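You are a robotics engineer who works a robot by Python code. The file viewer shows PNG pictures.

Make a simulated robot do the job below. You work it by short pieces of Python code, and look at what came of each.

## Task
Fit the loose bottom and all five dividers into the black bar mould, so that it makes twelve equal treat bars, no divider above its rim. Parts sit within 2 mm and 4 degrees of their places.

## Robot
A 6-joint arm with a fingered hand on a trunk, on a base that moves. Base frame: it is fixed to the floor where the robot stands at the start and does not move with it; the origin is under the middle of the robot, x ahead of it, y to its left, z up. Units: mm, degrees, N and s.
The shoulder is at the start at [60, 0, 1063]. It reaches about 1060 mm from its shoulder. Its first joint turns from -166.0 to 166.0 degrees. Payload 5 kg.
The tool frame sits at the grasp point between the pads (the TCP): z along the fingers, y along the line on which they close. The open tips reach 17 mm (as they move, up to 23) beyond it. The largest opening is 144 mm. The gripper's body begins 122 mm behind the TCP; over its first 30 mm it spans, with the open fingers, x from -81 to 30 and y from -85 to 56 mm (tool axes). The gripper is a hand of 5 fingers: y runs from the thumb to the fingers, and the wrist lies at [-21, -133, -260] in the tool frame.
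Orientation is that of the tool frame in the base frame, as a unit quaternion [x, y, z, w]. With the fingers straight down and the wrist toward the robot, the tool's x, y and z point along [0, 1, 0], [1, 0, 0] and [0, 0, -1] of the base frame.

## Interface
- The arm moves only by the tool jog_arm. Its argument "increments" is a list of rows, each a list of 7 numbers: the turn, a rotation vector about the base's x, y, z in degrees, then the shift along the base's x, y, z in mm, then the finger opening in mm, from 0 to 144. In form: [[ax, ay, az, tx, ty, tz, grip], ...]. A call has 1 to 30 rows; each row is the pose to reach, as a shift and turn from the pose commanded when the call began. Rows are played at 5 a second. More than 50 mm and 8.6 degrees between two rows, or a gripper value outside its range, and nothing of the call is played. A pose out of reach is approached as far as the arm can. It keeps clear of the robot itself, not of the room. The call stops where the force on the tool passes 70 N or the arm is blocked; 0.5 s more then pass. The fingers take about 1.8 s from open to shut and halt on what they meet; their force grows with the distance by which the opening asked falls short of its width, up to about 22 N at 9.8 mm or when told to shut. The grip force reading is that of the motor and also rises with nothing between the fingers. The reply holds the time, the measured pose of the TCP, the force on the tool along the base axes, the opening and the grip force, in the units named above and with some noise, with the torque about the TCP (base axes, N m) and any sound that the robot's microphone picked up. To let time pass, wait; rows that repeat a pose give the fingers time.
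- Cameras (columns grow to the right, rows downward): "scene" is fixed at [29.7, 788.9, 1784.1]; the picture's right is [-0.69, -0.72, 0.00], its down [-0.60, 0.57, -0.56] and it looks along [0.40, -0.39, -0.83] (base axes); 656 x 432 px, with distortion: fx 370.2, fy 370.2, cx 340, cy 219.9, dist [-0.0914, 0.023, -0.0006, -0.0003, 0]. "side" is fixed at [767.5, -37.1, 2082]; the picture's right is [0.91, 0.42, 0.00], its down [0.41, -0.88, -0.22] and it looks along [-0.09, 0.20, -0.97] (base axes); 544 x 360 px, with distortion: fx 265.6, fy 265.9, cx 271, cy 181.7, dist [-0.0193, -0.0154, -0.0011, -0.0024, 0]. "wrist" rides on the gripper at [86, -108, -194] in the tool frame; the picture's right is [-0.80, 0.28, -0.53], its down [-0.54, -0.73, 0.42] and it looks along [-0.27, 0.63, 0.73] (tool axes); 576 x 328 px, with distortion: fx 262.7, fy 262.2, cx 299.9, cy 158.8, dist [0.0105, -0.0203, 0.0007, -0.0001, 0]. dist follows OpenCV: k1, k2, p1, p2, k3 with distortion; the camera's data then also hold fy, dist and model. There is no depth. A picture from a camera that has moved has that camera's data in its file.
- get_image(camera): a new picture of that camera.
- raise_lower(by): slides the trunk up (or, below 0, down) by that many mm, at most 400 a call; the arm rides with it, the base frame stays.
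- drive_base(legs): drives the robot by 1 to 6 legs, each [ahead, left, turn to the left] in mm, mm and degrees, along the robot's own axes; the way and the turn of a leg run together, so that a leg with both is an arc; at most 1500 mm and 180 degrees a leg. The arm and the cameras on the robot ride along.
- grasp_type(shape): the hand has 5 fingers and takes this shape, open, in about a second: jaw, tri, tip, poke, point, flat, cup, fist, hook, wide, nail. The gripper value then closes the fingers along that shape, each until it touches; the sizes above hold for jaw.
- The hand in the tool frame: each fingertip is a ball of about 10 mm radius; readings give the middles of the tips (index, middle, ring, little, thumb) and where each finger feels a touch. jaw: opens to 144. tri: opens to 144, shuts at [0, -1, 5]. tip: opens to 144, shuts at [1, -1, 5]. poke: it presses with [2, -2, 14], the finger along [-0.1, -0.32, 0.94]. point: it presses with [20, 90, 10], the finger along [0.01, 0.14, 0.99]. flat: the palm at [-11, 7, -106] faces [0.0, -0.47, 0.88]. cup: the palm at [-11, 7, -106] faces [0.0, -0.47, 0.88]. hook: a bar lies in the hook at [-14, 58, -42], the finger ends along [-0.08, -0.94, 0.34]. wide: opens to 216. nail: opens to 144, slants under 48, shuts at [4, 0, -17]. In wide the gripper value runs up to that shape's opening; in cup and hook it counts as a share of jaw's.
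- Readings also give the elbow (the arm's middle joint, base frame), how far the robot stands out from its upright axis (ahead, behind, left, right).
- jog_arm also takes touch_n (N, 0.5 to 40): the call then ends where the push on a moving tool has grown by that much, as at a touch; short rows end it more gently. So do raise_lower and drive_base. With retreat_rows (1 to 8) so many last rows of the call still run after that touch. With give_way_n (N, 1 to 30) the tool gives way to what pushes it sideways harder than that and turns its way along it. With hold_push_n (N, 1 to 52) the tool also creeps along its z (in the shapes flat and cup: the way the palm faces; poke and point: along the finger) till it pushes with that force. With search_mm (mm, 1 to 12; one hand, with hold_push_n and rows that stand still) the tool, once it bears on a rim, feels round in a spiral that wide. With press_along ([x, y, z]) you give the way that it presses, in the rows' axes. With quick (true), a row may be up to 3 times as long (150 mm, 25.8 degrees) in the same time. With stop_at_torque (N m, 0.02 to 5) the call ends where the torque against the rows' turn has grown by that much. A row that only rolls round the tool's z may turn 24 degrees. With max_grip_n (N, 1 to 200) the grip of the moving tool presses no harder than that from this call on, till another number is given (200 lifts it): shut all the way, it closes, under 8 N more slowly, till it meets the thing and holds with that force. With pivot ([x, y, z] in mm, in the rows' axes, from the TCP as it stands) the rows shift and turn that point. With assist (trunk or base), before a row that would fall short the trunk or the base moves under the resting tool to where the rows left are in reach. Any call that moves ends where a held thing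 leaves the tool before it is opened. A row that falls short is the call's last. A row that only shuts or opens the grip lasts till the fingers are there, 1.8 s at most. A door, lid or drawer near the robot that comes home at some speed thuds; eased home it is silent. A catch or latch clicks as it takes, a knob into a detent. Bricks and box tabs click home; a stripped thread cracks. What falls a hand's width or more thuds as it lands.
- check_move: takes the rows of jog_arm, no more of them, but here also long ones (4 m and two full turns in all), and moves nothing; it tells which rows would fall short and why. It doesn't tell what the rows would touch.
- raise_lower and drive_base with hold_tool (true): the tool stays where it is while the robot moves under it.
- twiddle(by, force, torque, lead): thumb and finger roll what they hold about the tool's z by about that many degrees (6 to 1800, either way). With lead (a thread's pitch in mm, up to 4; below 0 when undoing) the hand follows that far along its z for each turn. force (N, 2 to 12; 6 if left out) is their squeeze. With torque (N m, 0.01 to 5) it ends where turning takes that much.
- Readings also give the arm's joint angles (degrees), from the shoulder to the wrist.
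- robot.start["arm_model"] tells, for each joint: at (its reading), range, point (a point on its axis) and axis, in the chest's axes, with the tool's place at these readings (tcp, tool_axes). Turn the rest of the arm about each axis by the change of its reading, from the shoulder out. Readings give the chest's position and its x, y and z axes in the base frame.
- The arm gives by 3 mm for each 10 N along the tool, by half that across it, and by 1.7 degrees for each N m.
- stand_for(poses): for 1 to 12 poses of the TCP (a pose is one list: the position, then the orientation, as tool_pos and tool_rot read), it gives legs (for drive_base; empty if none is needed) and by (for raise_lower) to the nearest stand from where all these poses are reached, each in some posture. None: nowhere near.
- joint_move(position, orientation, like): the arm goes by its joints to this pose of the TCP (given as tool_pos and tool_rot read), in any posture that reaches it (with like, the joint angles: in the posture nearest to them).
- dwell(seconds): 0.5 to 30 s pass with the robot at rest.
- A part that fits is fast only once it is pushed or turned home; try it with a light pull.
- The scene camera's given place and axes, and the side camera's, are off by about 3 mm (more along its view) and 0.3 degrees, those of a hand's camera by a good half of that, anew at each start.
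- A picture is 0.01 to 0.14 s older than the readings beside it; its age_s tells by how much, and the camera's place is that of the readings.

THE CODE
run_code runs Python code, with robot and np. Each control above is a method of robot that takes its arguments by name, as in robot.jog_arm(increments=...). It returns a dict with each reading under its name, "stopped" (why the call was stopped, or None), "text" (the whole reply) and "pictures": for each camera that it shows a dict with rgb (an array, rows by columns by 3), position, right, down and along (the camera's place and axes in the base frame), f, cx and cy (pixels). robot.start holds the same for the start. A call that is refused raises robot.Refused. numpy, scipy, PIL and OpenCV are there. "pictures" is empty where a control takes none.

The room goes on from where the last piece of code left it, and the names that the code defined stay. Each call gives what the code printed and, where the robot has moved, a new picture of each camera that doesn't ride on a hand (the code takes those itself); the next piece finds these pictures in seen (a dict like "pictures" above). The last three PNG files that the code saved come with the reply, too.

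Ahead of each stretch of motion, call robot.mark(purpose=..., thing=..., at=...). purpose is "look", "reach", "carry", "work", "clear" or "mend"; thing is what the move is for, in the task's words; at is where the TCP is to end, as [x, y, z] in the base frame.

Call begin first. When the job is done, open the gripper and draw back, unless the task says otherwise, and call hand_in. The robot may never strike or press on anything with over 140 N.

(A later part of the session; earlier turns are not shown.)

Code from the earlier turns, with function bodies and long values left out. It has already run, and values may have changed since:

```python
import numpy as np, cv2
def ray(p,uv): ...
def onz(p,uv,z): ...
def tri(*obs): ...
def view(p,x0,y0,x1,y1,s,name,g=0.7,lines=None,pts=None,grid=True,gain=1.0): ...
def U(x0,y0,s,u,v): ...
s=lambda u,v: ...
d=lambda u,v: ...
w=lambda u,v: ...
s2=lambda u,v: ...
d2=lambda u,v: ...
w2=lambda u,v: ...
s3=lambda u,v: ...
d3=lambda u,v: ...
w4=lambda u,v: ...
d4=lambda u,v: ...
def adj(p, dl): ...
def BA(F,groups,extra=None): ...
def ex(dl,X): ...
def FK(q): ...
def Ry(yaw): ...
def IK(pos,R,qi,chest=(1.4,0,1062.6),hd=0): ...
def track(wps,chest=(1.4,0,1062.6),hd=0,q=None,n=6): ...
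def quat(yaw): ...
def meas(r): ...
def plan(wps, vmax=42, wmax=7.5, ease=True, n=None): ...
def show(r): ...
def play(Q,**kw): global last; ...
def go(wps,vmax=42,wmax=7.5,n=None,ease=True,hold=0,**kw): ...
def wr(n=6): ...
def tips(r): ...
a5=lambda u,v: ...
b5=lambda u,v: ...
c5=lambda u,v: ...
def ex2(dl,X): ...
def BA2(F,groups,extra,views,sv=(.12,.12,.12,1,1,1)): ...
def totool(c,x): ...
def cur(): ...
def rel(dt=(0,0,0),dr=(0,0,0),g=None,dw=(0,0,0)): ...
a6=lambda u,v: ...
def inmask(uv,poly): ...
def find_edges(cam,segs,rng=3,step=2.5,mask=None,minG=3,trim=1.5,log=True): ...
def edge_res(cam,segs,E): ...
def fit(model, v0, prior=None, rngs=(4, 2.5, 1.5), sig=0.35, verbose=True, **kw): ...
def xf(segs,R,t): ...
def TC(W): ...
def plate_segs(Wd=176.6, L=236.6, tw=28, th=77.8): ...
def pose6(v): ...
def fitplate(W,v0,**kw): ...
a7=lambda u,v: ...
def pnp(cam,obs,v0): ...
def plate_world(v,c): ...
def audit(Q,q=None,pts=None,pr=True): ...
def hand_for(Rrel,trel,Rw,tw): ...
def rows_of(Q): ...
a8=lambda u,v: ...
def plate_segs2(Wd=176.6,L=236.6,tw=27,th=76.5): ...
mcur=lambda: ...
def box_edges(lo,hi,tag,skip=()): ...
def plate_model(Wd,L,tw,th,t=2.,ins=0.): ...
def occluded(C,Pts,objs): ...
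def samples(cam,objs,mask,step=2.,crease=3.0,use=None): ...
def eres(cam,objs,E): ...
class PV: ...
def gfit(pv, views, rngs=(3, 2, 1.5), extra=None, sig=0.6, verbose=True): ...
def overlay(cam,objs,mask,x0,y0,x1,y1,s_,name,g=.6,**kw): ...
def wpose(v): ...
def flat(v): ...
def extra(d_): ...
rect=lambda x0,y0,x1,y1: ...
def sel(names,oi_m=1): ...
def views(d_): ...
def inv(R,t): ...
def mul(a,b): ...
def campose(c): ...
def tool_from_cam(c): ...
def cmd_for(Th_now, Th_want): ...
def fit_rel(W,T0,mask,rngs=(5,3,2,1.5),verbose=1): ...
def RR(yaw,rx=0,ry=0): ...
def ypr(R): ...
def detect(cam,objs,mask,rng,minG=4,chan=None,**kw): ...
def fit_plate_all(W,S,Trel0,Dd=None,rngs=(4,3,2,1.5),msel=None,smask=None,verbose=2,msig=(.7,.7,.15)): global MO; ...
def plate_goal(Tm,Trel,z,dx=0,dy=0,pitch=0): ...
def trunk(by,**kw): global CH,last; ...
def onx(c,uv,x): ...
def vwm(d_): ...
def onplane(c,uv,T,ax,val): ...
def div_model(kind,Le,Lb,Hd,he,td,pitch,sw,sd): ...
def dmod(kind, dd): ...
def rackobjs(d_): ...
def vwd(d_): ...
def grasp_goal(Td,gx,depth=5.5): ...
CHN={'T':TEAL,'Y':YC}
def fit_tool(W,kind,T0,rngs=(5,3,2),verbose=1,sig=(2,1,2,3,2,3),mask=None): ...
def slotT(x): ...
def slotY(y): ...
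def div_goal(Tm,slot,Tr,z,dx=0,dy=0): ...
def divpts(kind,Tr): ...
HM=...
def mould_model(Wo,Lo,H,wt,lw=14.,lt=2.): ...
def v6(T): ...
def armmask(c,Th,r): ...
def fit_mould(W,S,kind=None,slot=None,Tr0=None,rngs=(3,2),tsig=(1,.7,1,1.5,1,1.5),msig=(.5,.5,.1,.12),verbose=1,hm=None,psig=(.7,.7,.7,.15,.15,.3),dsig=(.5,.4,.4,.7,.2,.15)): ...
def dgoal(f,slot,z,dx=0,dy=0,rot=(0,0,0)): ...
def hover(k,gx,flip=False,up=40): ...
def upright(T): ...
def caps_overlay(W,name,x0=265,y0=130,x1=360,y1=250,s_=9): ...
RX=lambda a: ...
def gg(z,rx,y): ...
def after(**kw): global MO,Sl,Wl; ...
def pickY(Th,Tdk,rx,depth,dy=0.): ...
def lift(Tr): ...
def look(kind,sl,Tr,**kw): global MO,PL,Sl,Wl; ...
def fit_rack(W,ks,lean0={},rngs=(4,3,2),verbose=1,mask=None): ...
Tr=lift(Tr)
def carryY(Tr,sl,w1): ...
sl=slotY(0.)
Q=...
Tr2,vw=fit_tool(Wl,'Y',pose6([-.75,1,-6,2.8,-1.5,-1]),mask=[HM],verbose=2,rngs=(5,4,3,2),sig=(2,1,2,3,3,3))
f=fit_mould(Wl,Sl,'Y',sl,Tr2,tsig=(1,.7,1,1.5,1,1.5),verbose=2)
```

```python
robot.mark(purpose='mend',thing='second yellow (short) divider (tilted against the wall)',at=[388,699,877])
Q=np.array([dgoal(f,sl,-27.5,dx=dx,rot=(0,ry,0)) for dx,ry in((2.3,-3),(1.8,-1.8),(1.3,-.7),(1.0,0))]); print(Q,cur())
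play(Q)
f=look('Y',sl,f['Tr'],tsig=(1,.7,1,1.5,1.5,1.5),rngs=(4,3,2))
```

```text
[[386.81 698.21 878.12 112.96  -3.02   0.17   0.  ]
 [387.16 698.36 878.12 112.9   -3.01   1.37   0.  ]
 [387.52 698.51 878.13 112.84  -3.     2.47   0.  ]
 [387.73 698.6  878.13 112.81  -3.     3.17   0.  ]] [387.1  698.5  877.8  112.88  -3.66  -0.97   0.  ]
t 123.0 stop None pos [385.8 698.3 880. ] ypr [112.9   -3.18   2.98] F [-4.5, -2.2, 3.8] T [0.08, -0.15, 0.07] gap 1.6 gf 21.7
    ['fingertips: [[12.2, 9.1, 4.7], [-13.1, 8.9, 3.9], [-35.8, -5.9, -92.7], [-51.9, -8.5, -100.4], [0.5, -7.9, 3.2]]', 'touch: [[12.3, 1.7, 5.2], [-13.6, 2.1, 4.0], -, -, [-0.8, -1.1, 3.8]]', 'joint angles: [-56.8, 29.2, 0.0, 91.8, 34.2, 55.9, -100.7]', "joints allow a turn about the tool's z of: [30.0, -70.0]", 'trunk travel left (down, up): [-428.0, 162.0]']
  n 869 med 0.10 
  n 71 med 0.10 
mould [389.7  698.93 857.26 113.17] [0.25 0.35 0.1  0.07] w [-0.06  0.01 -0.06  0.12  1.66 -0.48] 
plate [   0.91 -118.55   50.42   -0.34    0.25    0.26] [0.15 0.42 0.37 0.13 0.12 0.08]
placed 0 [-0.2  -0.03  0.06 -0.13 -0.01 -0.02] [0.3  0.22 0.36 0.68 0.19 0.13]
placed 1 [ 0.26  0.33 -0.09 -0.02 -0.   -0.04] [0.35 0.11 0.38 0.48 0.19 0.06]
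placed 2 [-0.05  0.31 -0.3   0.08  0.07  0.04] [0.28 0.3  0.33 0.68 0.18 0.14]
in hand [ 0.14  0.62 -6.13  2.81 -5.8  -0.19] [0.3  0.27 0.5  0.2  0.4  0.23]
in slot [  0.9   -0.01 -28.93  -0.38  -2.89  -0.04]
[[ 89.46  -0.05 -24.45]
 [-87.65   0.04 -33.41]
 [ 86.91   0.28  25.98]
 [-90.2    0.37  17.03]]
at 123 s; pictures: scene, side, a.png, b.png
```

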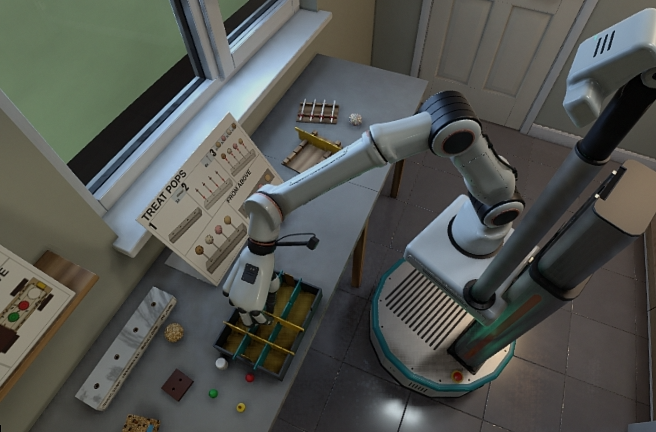

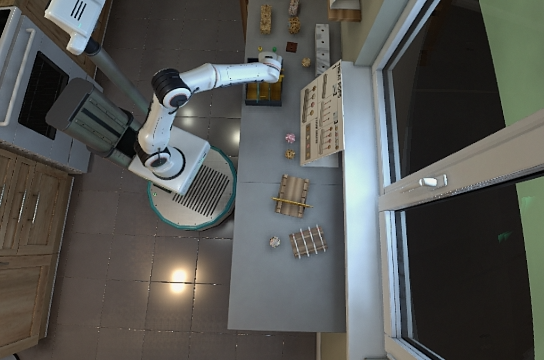

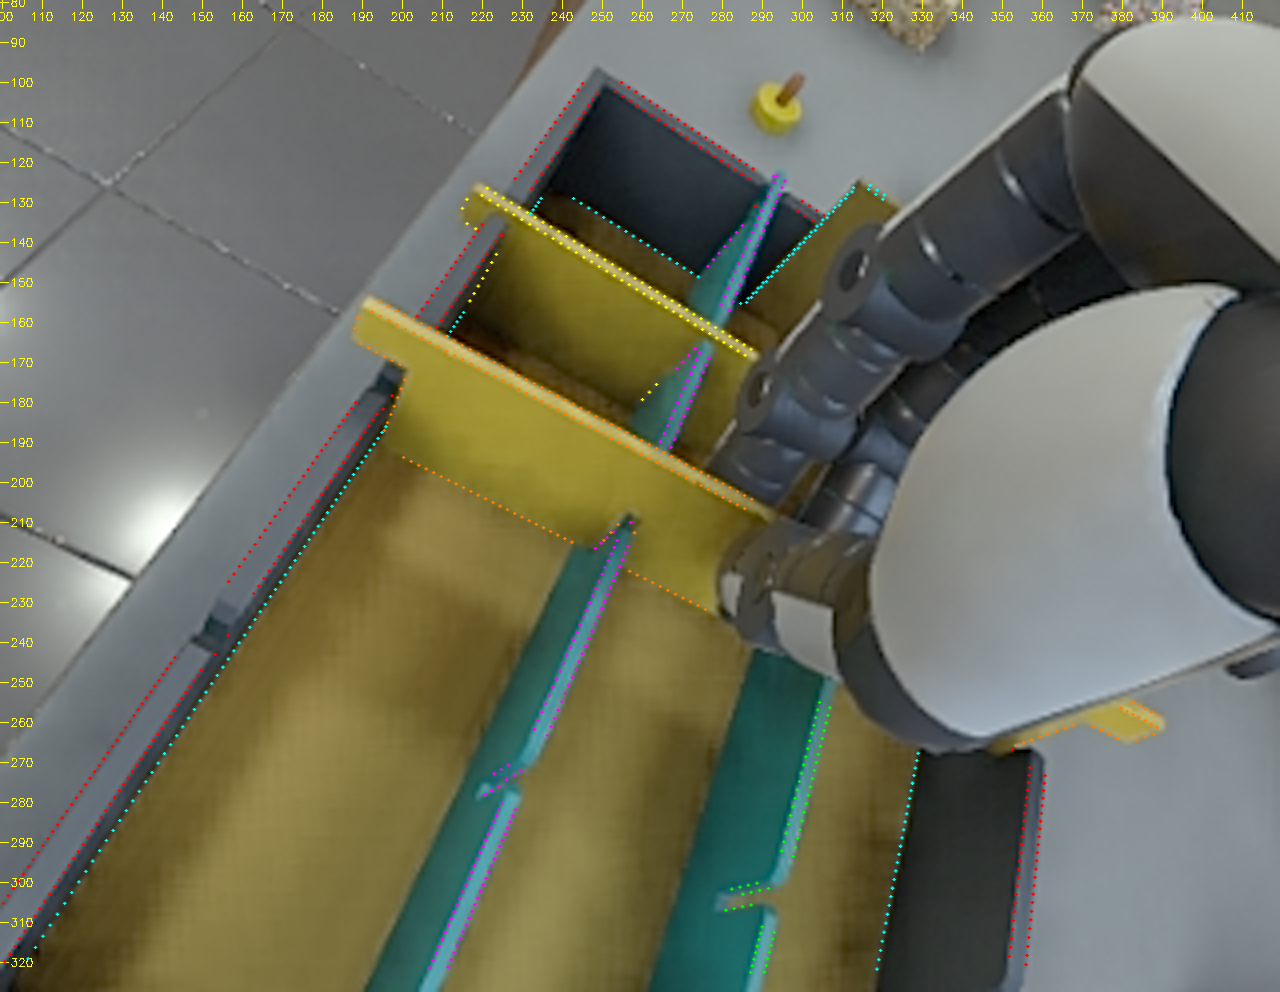

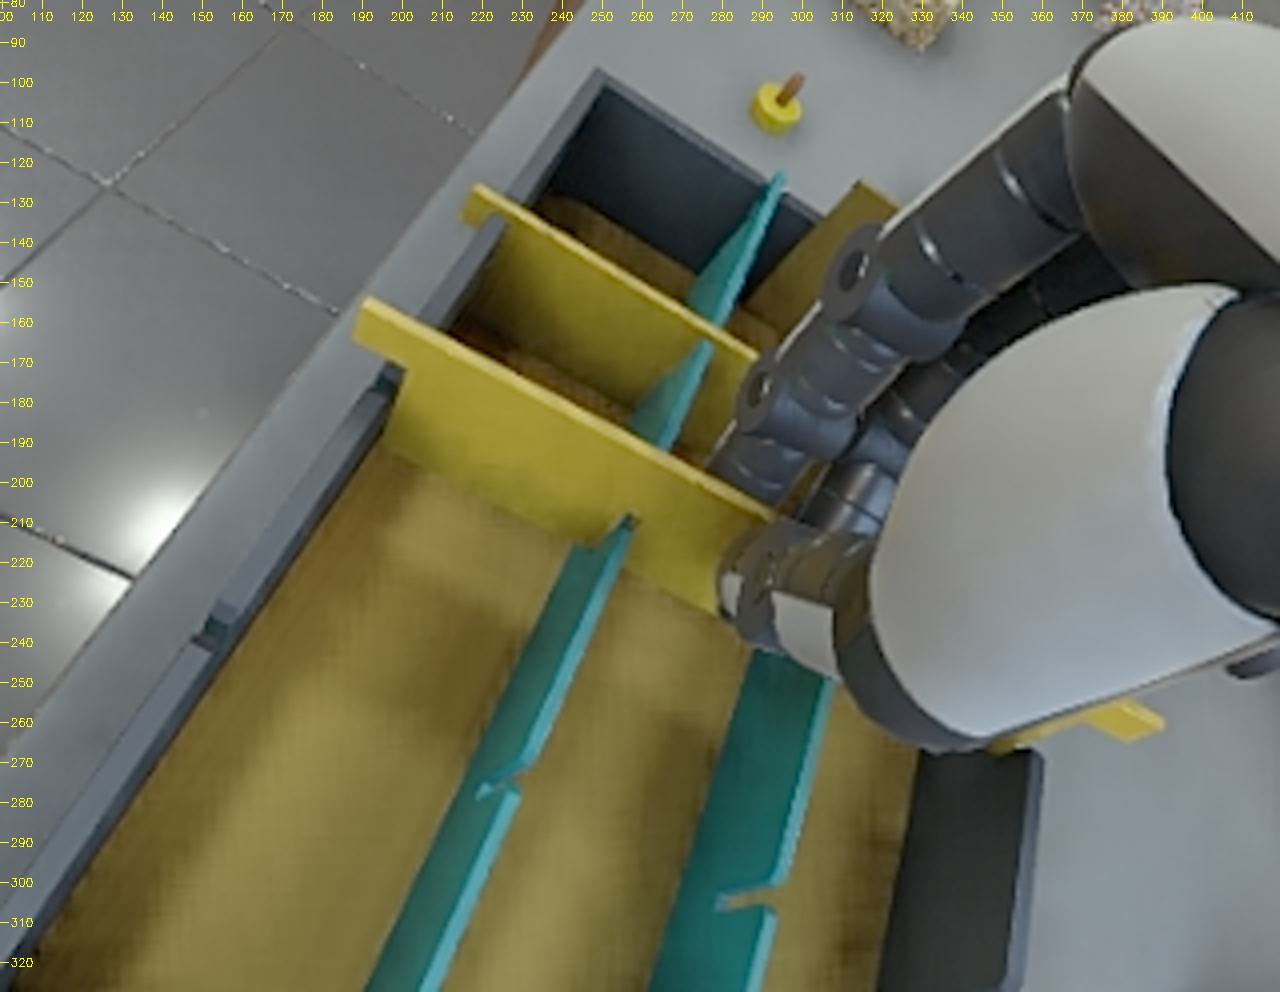

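```python
Q=np.array([dgoal(f,sl,z,dx=dx,rot=(0,ry,0)) for z,dx,ry in((-31.5,1.6,-2),(-33.5,1.6,-1.1),(-35,1.4,-.5))]); print(Q,cur())
play(Q)
f=look('Y',sl,f['Tr'],tsig=(1,.7,1,1.5,1.5,1.5),rngs=(4,3,2))
```

```text
[[387.01 698.26 880.71 112.72  -2.62   4.07   0.  ]
 [386.92 698.22 882.71 112.68  -2.61   4.97   0.  ]
 [387.05 698.27 884.22 112.65  -2.6    5.57   0.  ]] [387.73 698.6  878.13 112.81  -3.     3.17   0.  ]
t 124.7 stop None pos [388.2 698.1 884.6] ypr [112.62  -2.75   5.53] F [1.5, 1.8, 0.0] T [0.06, -0.07, 0.01] gap 0.8 gf 21.8
    ['fingertips: [[11.9, 7.6, 5.5], [-12.2, 9.2, 4.7], [-35.8, -5.9, -92.7], [-51.9, -8.5, -100.4], [-0.4, -9.7, 3.0]]', 'touch: [[11.8, 0.6, 5.1], [-13.5, 2.9, 4.1], -, -, [0.1, -0.5, 4.6]]', 'joint angles: [-56.3, 30.4, 0.0, 89.2, 31.8, 59.6, -98.8]', "joints allow a turn about the tool's z of: [40.0, -70.0]", 'trunk travel left (down, up): [-428.0, 162.0]']
  n 833 med 0.08 
  n 74 med 0.08 
mould [389.86 698.73 857.26 113.19] [0.24 0.33 0.1  0.07] w [-0.01 -0.    0.04 -0.51 -0.61 -0.31] 
plate [   0.86 -118.39   50.56   -0.35    0.28    0.24] [0.16 0.43 0.37 0.13 0.13 0.08]
placed 0 [-0.22 -0.05  0.08 -0.17 -0.02 -0.04] [0.31 0.2  0.37 0.63 0.19 0.13]
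placed 1 [ 0.06 -0.4   0.09 -0.09 -0.   -0.08] [0.39 0.1  0.39 0.47 0.19 0.06]
placed 2 [-0.01  0.08 -0.06 -0.03 -0.    0.  ] [0.29 0.29 0.33 0.68 0.18 0.14]
in hand [ 0.06  0.5  -5.79  3.2  -3.84 -1.25] [0.32 0.31 0.56 0.18 0.55 0.31]
in slot [ -0.5   -0.37 -33.7    0.46   1.66  -0.97]
[[ 88.12  -1.87 -36.28]
 [-89.12   1.13 -31.13]
 [ 89.58  -2.29  14.2 ]
 [-87.66   0.71  19.35]]
at 125 s; pictures: scene, side, a.png, b.png
```

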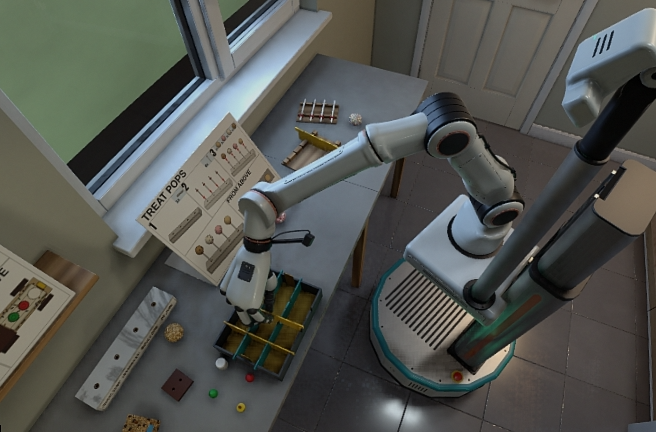

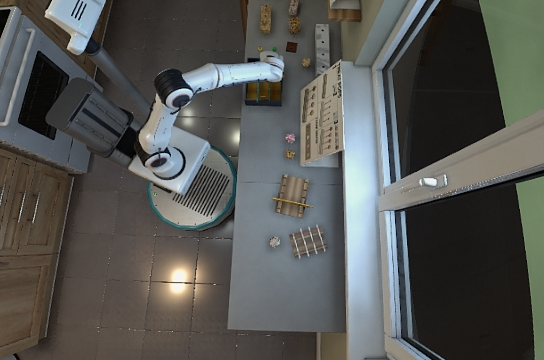

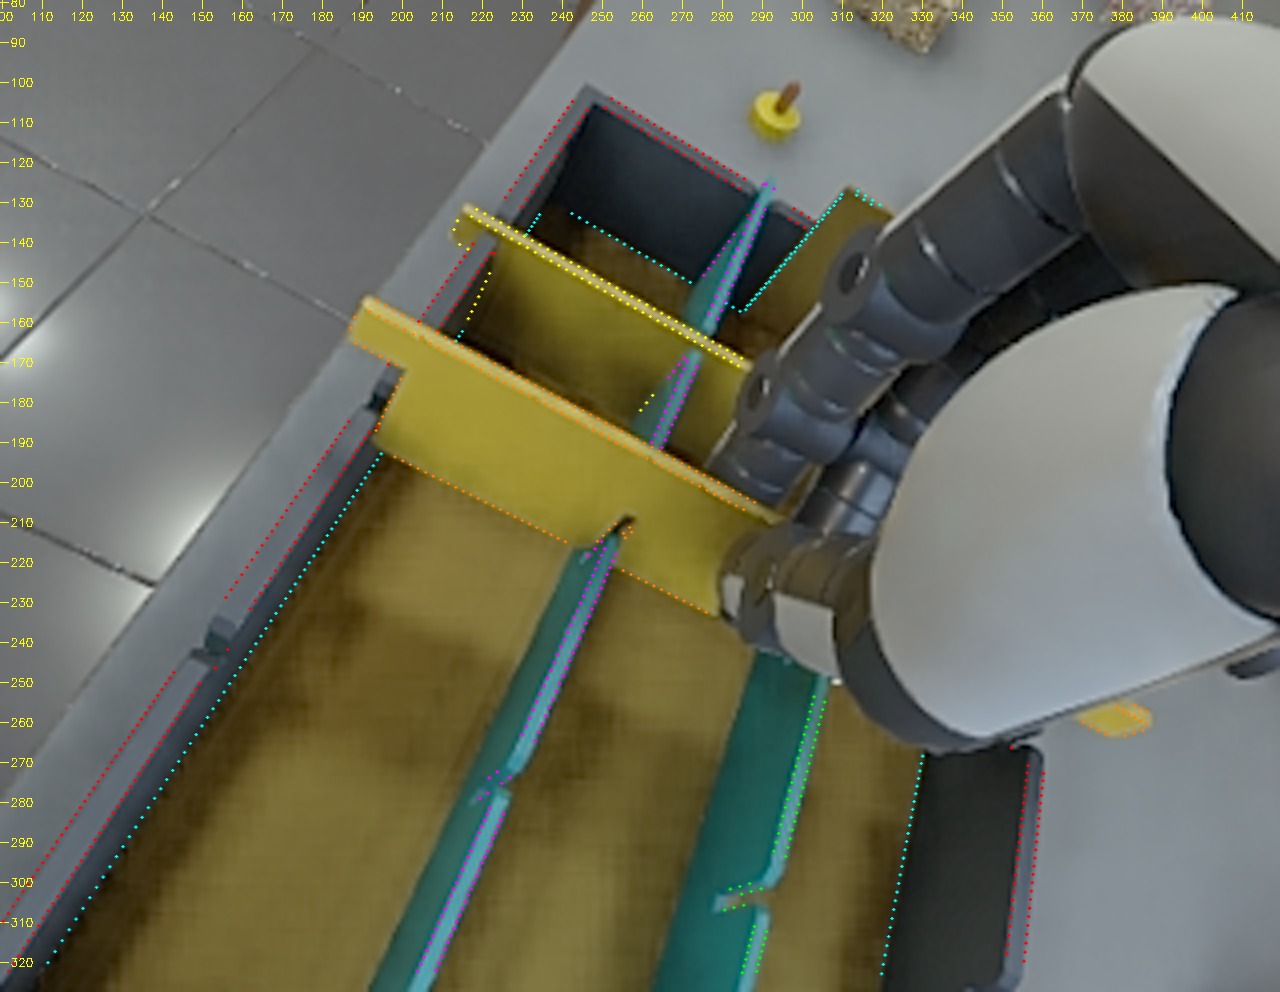

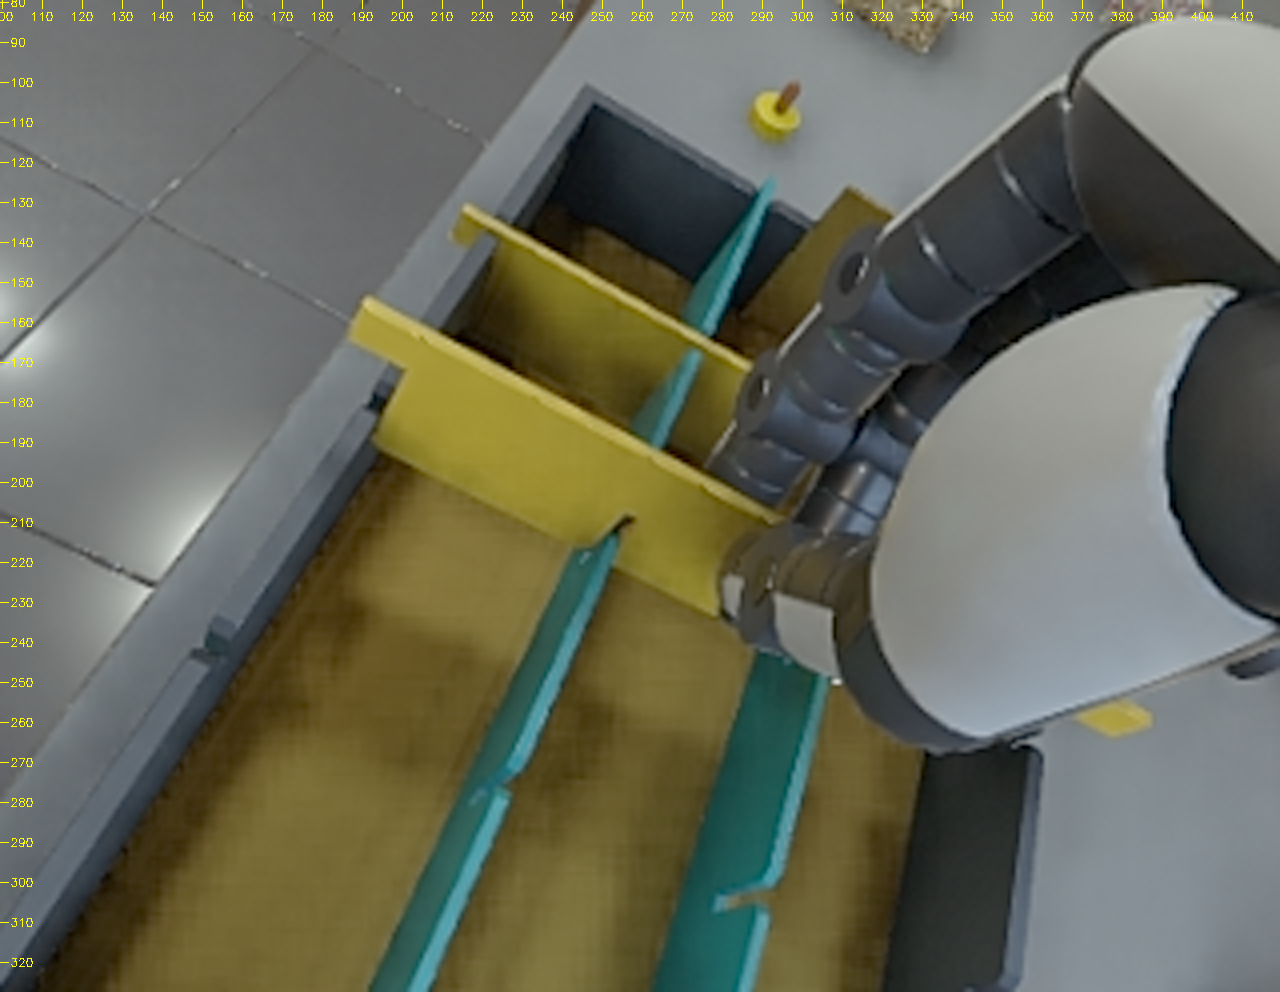

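```python
Q=np.array([dgoal(f,sl,z,dx=dx,rot=(0,ry,0)) for z,dx,ry in((-34,-.4,.7),(-34,-.3,-.2),(-33,-.2,-.5),(-31,-.2,-.5),(-29,-.2,-.5))]); print(Q,cur())
play(Q,touch_n=5)
f=look('Y',sl,f['Tr'],tsig=(1,.7,1,1.5,1.5,1.5),rngs=(4,3,2))
```

```text
[[386.88 698.66 884.51 111.72  -3.08   4.62   0.  ]
 [386.87 698.66 884.5  111.77  -3.1    3.72   0.  ]
 [386.8  698.63 883.5  111.79  -3.11   3.42   0.  ]
 [386.8  698.63 881.5  111.79  -3.11   3.42   0.  ]
 [386.8  698.63 879.5  111.79  -3.11   3.42   0.  ]] [387.05 698.27 884.22 112.65  -2.6    5.57   0.  ]
t 126.2 stop None pos [387.6 698.8 880.1] ypr [111.69  -3.43   3.9 ] F [3.2, 1.7, 1.5] T [-0.02, 0.04, -0.02] gap 0.7 gf 22.2
    ['fingertips: [[11.9, 7.6, 5.5], [-12.2, 9.2, 4.7], [-35.8, -5.9, -92.7], [-51.9, -8.5, -100.4], [-0.5, -10.4, 2.6]]', 'touch: [[12.3, 1.1, 4.7], [-12.8, 2.2, 4.4], -, -, [0.2, -0.1, 4.1]]', 'joint angles: [-56.6, 29.2, 0.0, 91.7, 34.5, 55.8, -99.4]', "joints allow a turn about the tool's z of: [30.0, -70.0]", 'trunk travel left (down, up): [-428.0, 162.0]']
  n 838 med 0.09 
  n 71 med 0.08 
mould [389.85 698.69 857.27 113.2 ] [0.24 0.34 0.1  0.07] w [-0.1  -0.04  0.02 -1.01  1.7  -0.13] 
plate [   0.78 -118.52   50.34   -0.37    0.26    0.21] [0.15 0.43 0.37 0.13 0.13 0.08]
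placed 0 [-0.13 -0.07  0.07 -0.09  0.   -0.02] [0.3  0.22 0.36 0.68 0.19 0.13]
placed 1 [-0.   -0.44  0.12 -0.15  0.01 -0.05] [0.36 0.11 0.38 0.47 0.19 0.06]
placed 2 [ 0.09  0.06 -0.05 -0.01 -0.02 -0.02] [0.28 0.3  0.33 0.68 0.17 0.13]
in hand [-0.53  0.47 -5.94  3.81 -1.1  -2.09] [0.31 0.36 0.64 0.19 0.64 0.37]
in slot [ -1.28   0.02 -29.64   0.39   2.56  -0.76]
[[ 87.29  -1.15 -33.6 ]
 [-89.86   1.19 -25.67]
 [ 89.54  -1.51  16.84]
 [-87.6    0.82  24.77]]
at 126 s; pictures: scene, side, a.png, b.png
```

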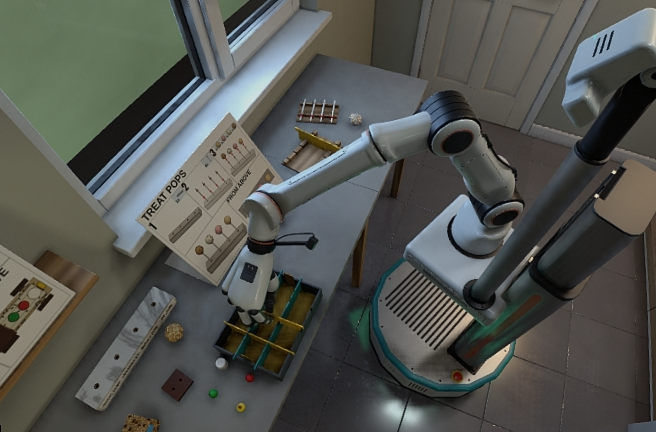

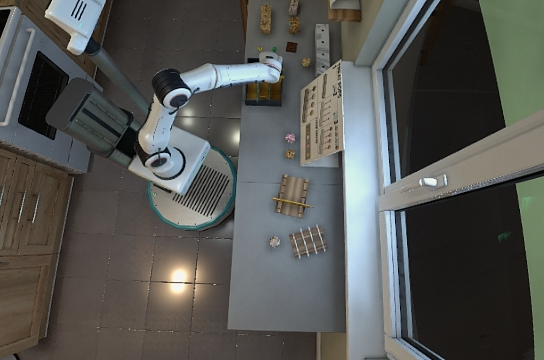

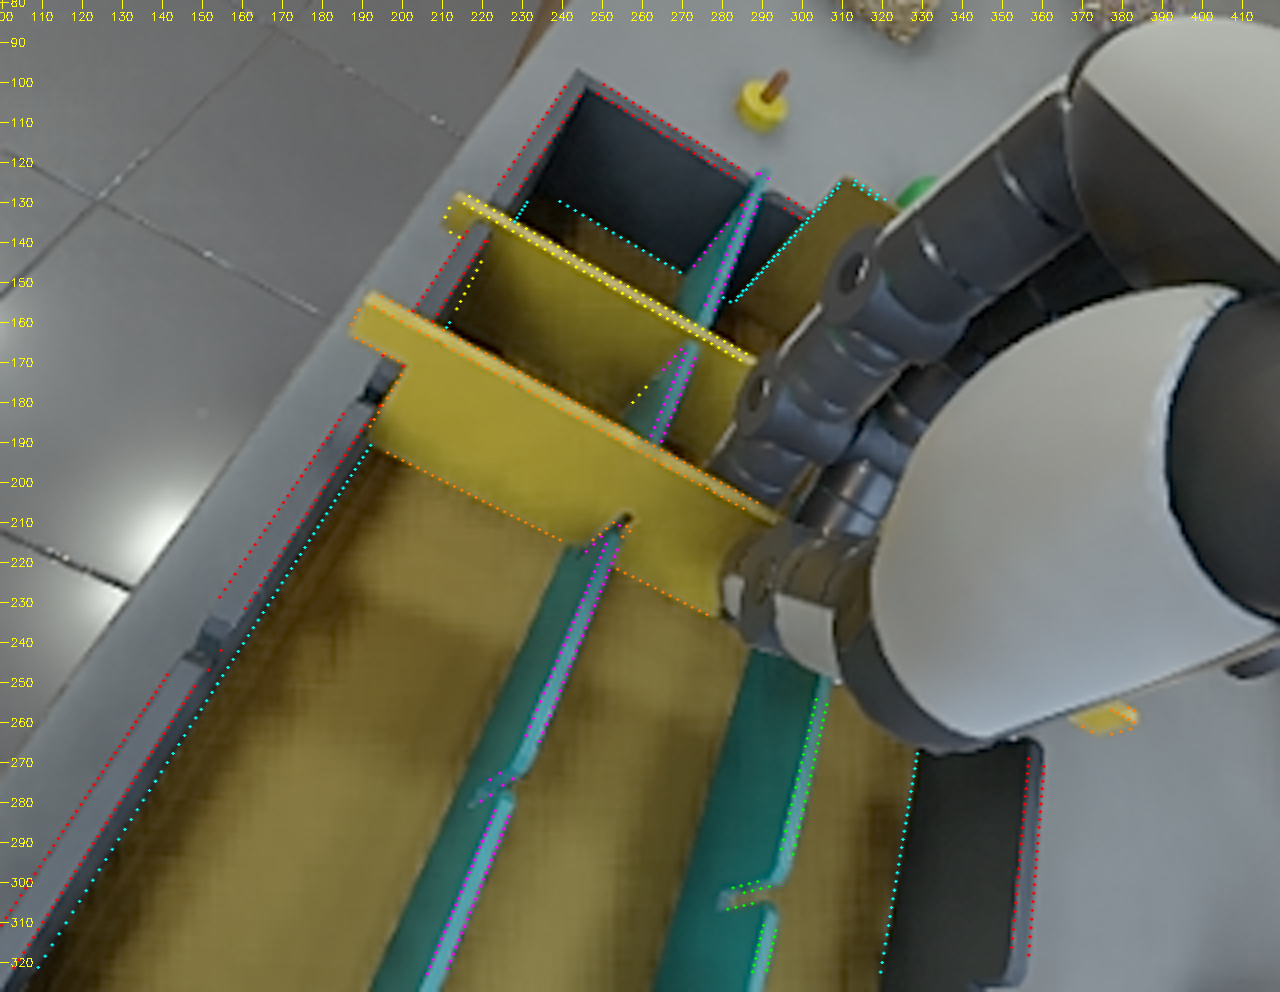

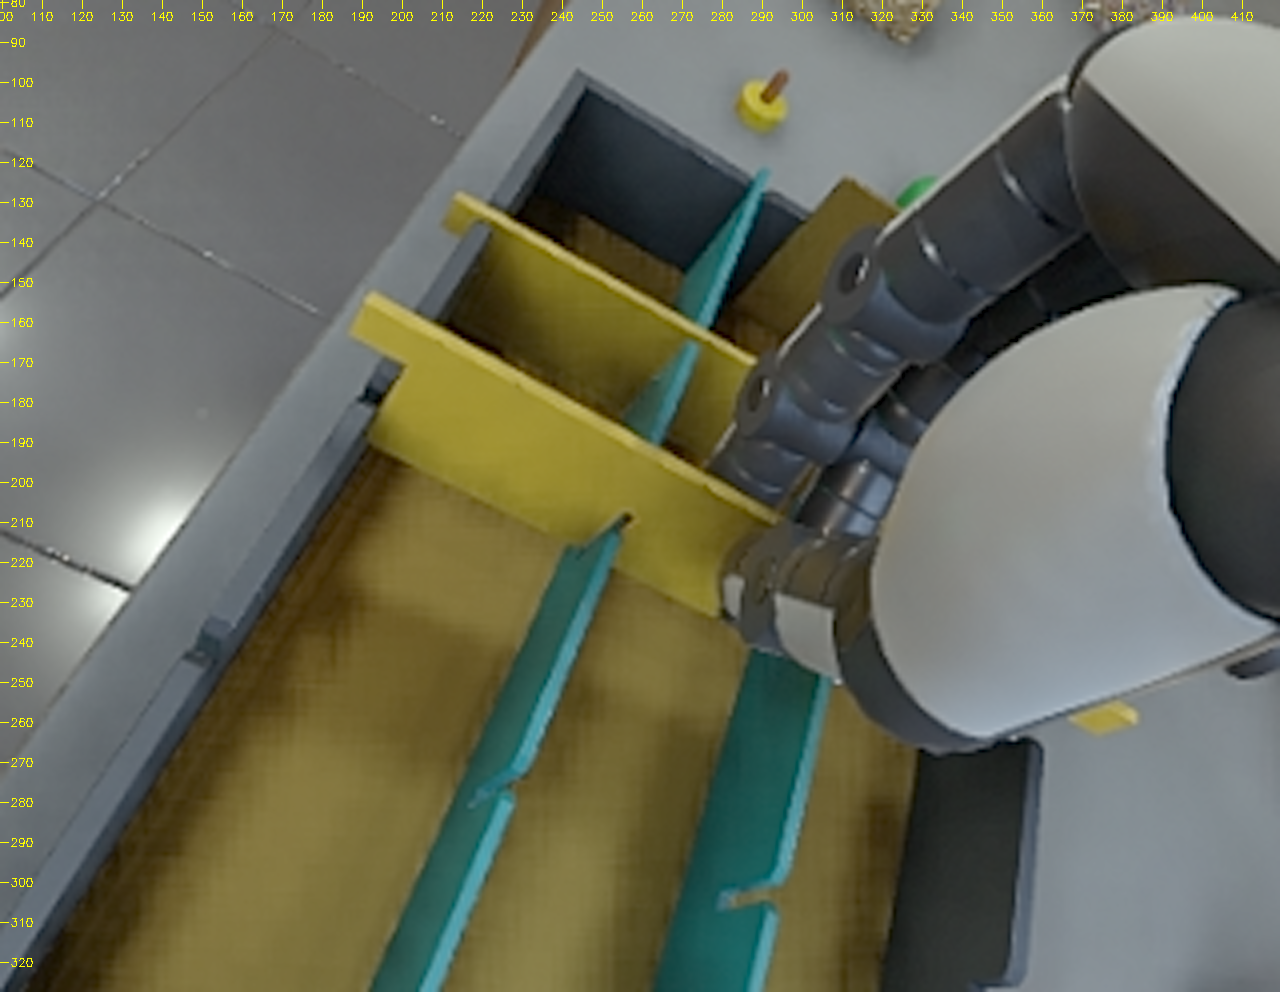

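```python
Q=np.array([dgoal(f,sl,z,dx=dx,rot=(0,ry,rz)) for z,dx,ry,rz in((-32,-1.3,1.9,-.6),(-34,-1.2,1.3,-.5),(-35,-1.1,.9,-.4))]); print(Q,cur())
play(np.vstack([Q,Q[-1:],Q[-1:]]))
f=look('Y',sl,f['Tr'],tsig=(1,.7,1,1.5,1.5,1.5),rngs=(4,3,2))
```

```text
[[386.87 698.68 881.85 111.65  -3.52   2.77   0.  ]
 [386.84 698.67 883.84 111.59  -3.54   2.17   0.  ]
 [386.78 698.65 884.84 111.52  -3.55   1.76   0.  ]] [386.8  698.63 879.5  111.79  -3.11   3.42   0.  ]
t 127.5 stop None pos [386.8 698.9 885.6] ypr [111.74  -3.67   2.1 ] F [0.3, 0.2, -0.2] T [0.0, 0.0, 0.04] gap 0.7 gf 22.2
    ['mean force: [-0.27, -0.07, 0.01]', 'fingertips: [[11.9, 7.6, 5.5], [-12.2, 9.2, 4.7], [-35.8, -5.9, -92.7], [-51.9, -8.5, -100.4], [0.2, -9.8, 2.8]]', 'touch: [[12.4, 1.4, 5.4], [-12.6, 2.2, 4.0], -, -, [0.5, -0.7, 4.1]]', 'joint angles: [-57.0, 27.7, 0.0, 93.2, 35.3, 53.8, -99.8]', "joints allow a turn about the tool's z of: [30.0, -70.0]", 'trunk travel left (down, up): [-428.0, 162.0]']
  n 824 med 0.10 
  n 71 med 0.08 
mould [389.78 698.69 857.28 113.18] [0.24 0.33 0.1  0.07] w [-0.07  0.02 -0.02  0.28  0.93  0.01] 
plate [   1.13 -118.81   50.13   -0.37    0.26    0.26] [0.16 0.44 0.38 0.13 0.13 0.09]
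placed 0 [-0.02 -0.07  0.06 -0.06  0.01 -0.01] [0.3  0.22 0.36 0.68 0.19 0.13]
placed 1 [ 0.06 -0.42  0.11 -0.07  0.01 -0.04] [0.34 0.12 0.38 0.48 0.19 0.07]
placed 2 [ 0.03  0.09 -0.08 -0.01  0.01  0.01] [0.33 0.3  0.33 0.68 0.17 0.13]
in hand [-0.4   0.55 -5.75  3.7  -1.2  -2.5 ] [0.27 0.28 0.5  0.18 0.44 0.23]
in slot [  0.31   0.12 -33.74   0.1    0.83  -1.1 ]
[[ 88.95  -1.58 -35.02]
 [-88.34   1.82 -32.45]
 [ 89.68  -1.68  15.48]
 [-87.61   1.72  18.04]]
at 127 s; pictures: scene, side, a.png, b.png
```

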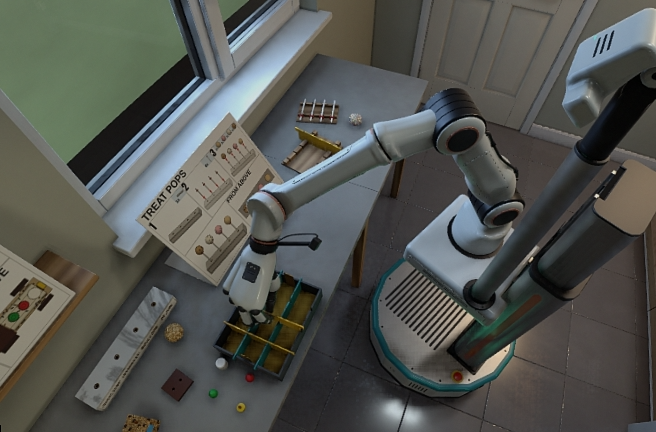

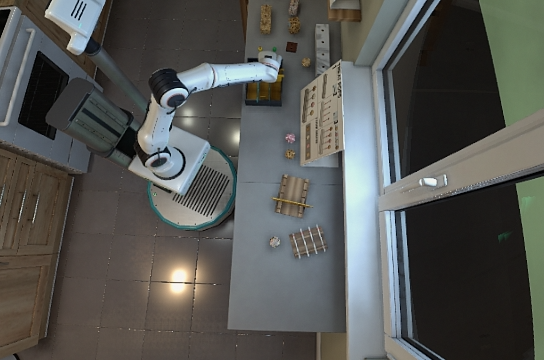

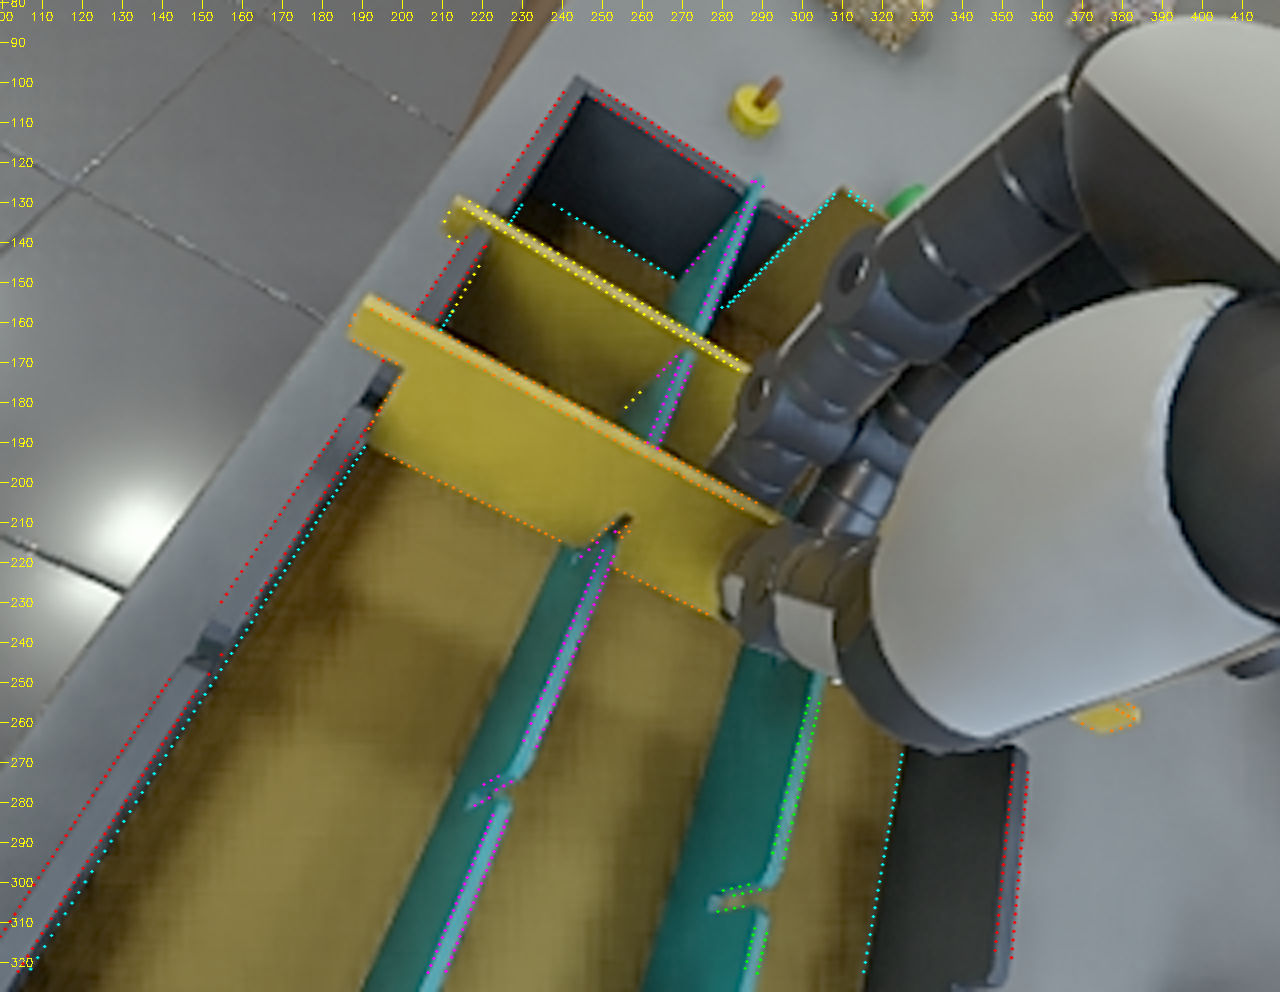

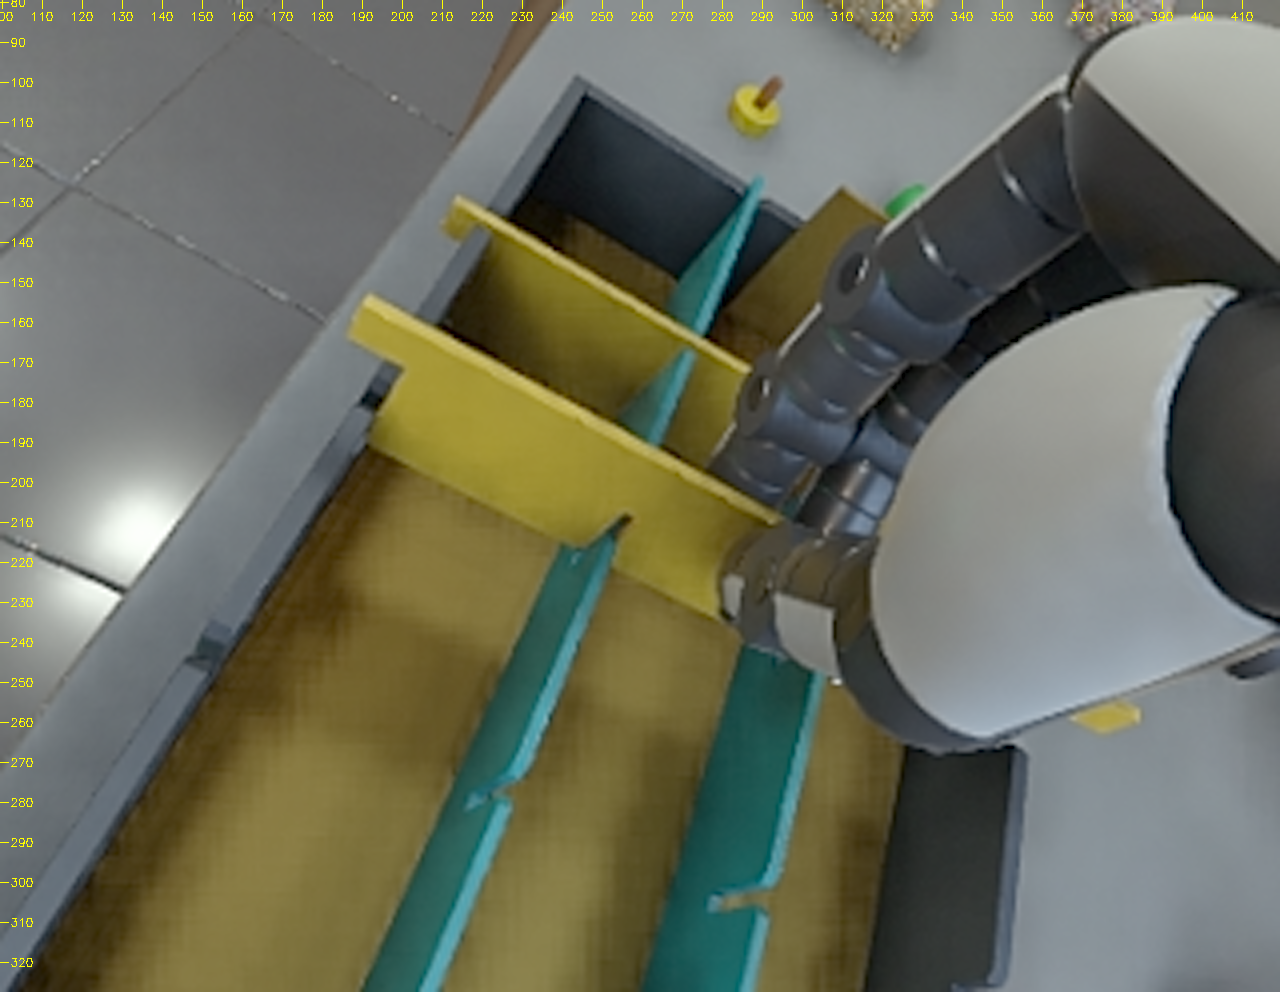

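```python
robot.mark(purpose='work',thing='second yellow (short) divider (press home)',at=[388,699,850])
Q=np.array([dgoal(f,sl,z,dy=-.1) for z in(-33.7,-32,-30,-28)]); print(Q,cur())
play(Q,touch_n=3.5)
f=look('Y',sl,f['Tr'],tsig=(1,.7,1,1.5,1.5,1.5),rngs=(4,3,2))
```

```text
[[387.22 698.62 884.79 110.47  -3.68   0.94   0.  ]
 [387.22 698.62 883.09 110.47  -3.68   0.94   0.  ]
 [387.22 698.62 881.09 110.47  -3.68   0.94   0.  ]
 [387.22 698.62 879.09 110.47  -3.68   0.94   0.  ]] [386.78 698.65 884.84 111.52  -3.55   1.76   0.  ]
t 128.7 stop None pos [387.3 699.5 878.5] ypr [110.13  -3.46   1.13] F [0.4, -0.1, -0.2] T [-0.03, -0.03, 0.01] gap 0.8 gf 22.0
    ['fingertips: [[11.9, 7.6, 5.5], [-12.2, 9.2, 4.7], [-35.8, -5.9, -92.7], [-51.9, -8.5, -100.4], [0.2, -9.8, 2.8]]', 'touch: [[12.1, 0.5, 5.0], [-13.2, 1.5, 4.2], -, -, [0.3, -1.6, 3.9]]', 'joint angles: [-57.4, 27.1, 0.0, 95.1, 36.9, 50.6, -99.1]', "joints allow a turn about the tool's z of: [30.0, -70.0]", 'trunk travel left (down, up): [-428.0, 162.0]']
  n 770 med 0.08 
  n 71 med 0.08 
mould [389.76 698.73 857.28 113.15] [0.24 0.34 0.1  0.07] w [-0.08  0.02 -0.04  0.15  1.08 -0.65] 
plate [   0.77 -118.55   50.34   -0.37    0.26    0.2 ] [0.17 0.42 0.37 0.13 0.12 0.08]
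placed 0 [-0.18  0.16 -0.04 -0.09 -0.04 -0.06] [0.29 0.23 0.35 0.68 0.19 0.13]
placed 1 [ 0.07 -0.39  0.12 -0.11 -0.02 -0.09] [0.31 0.13 0.37 0.49 0.18 0.07]
placed 2 [ 0.26  0.11 -0.12  0.03  0.03 -0.  ] [0.3  0.3  0.33 0.67 0.17 0.13]
in hand [-0.49  0.42 -5.72  3.59 -1.14 -2.36] [0.31 0.29 0.53 0.22 0.43 0.24]
in slot [ -0.09  -0.63 -27.32   0.16  -0.07   0.52]
[[ 88.58   0.18 -27.21]
 [-88.75  -1.44 -27.43]
 [ 88.52   0.04  23.29]
 [-88.81  -1.58  23.07]]
at 129 s; pictures: scene, side, a.png, b.png
```

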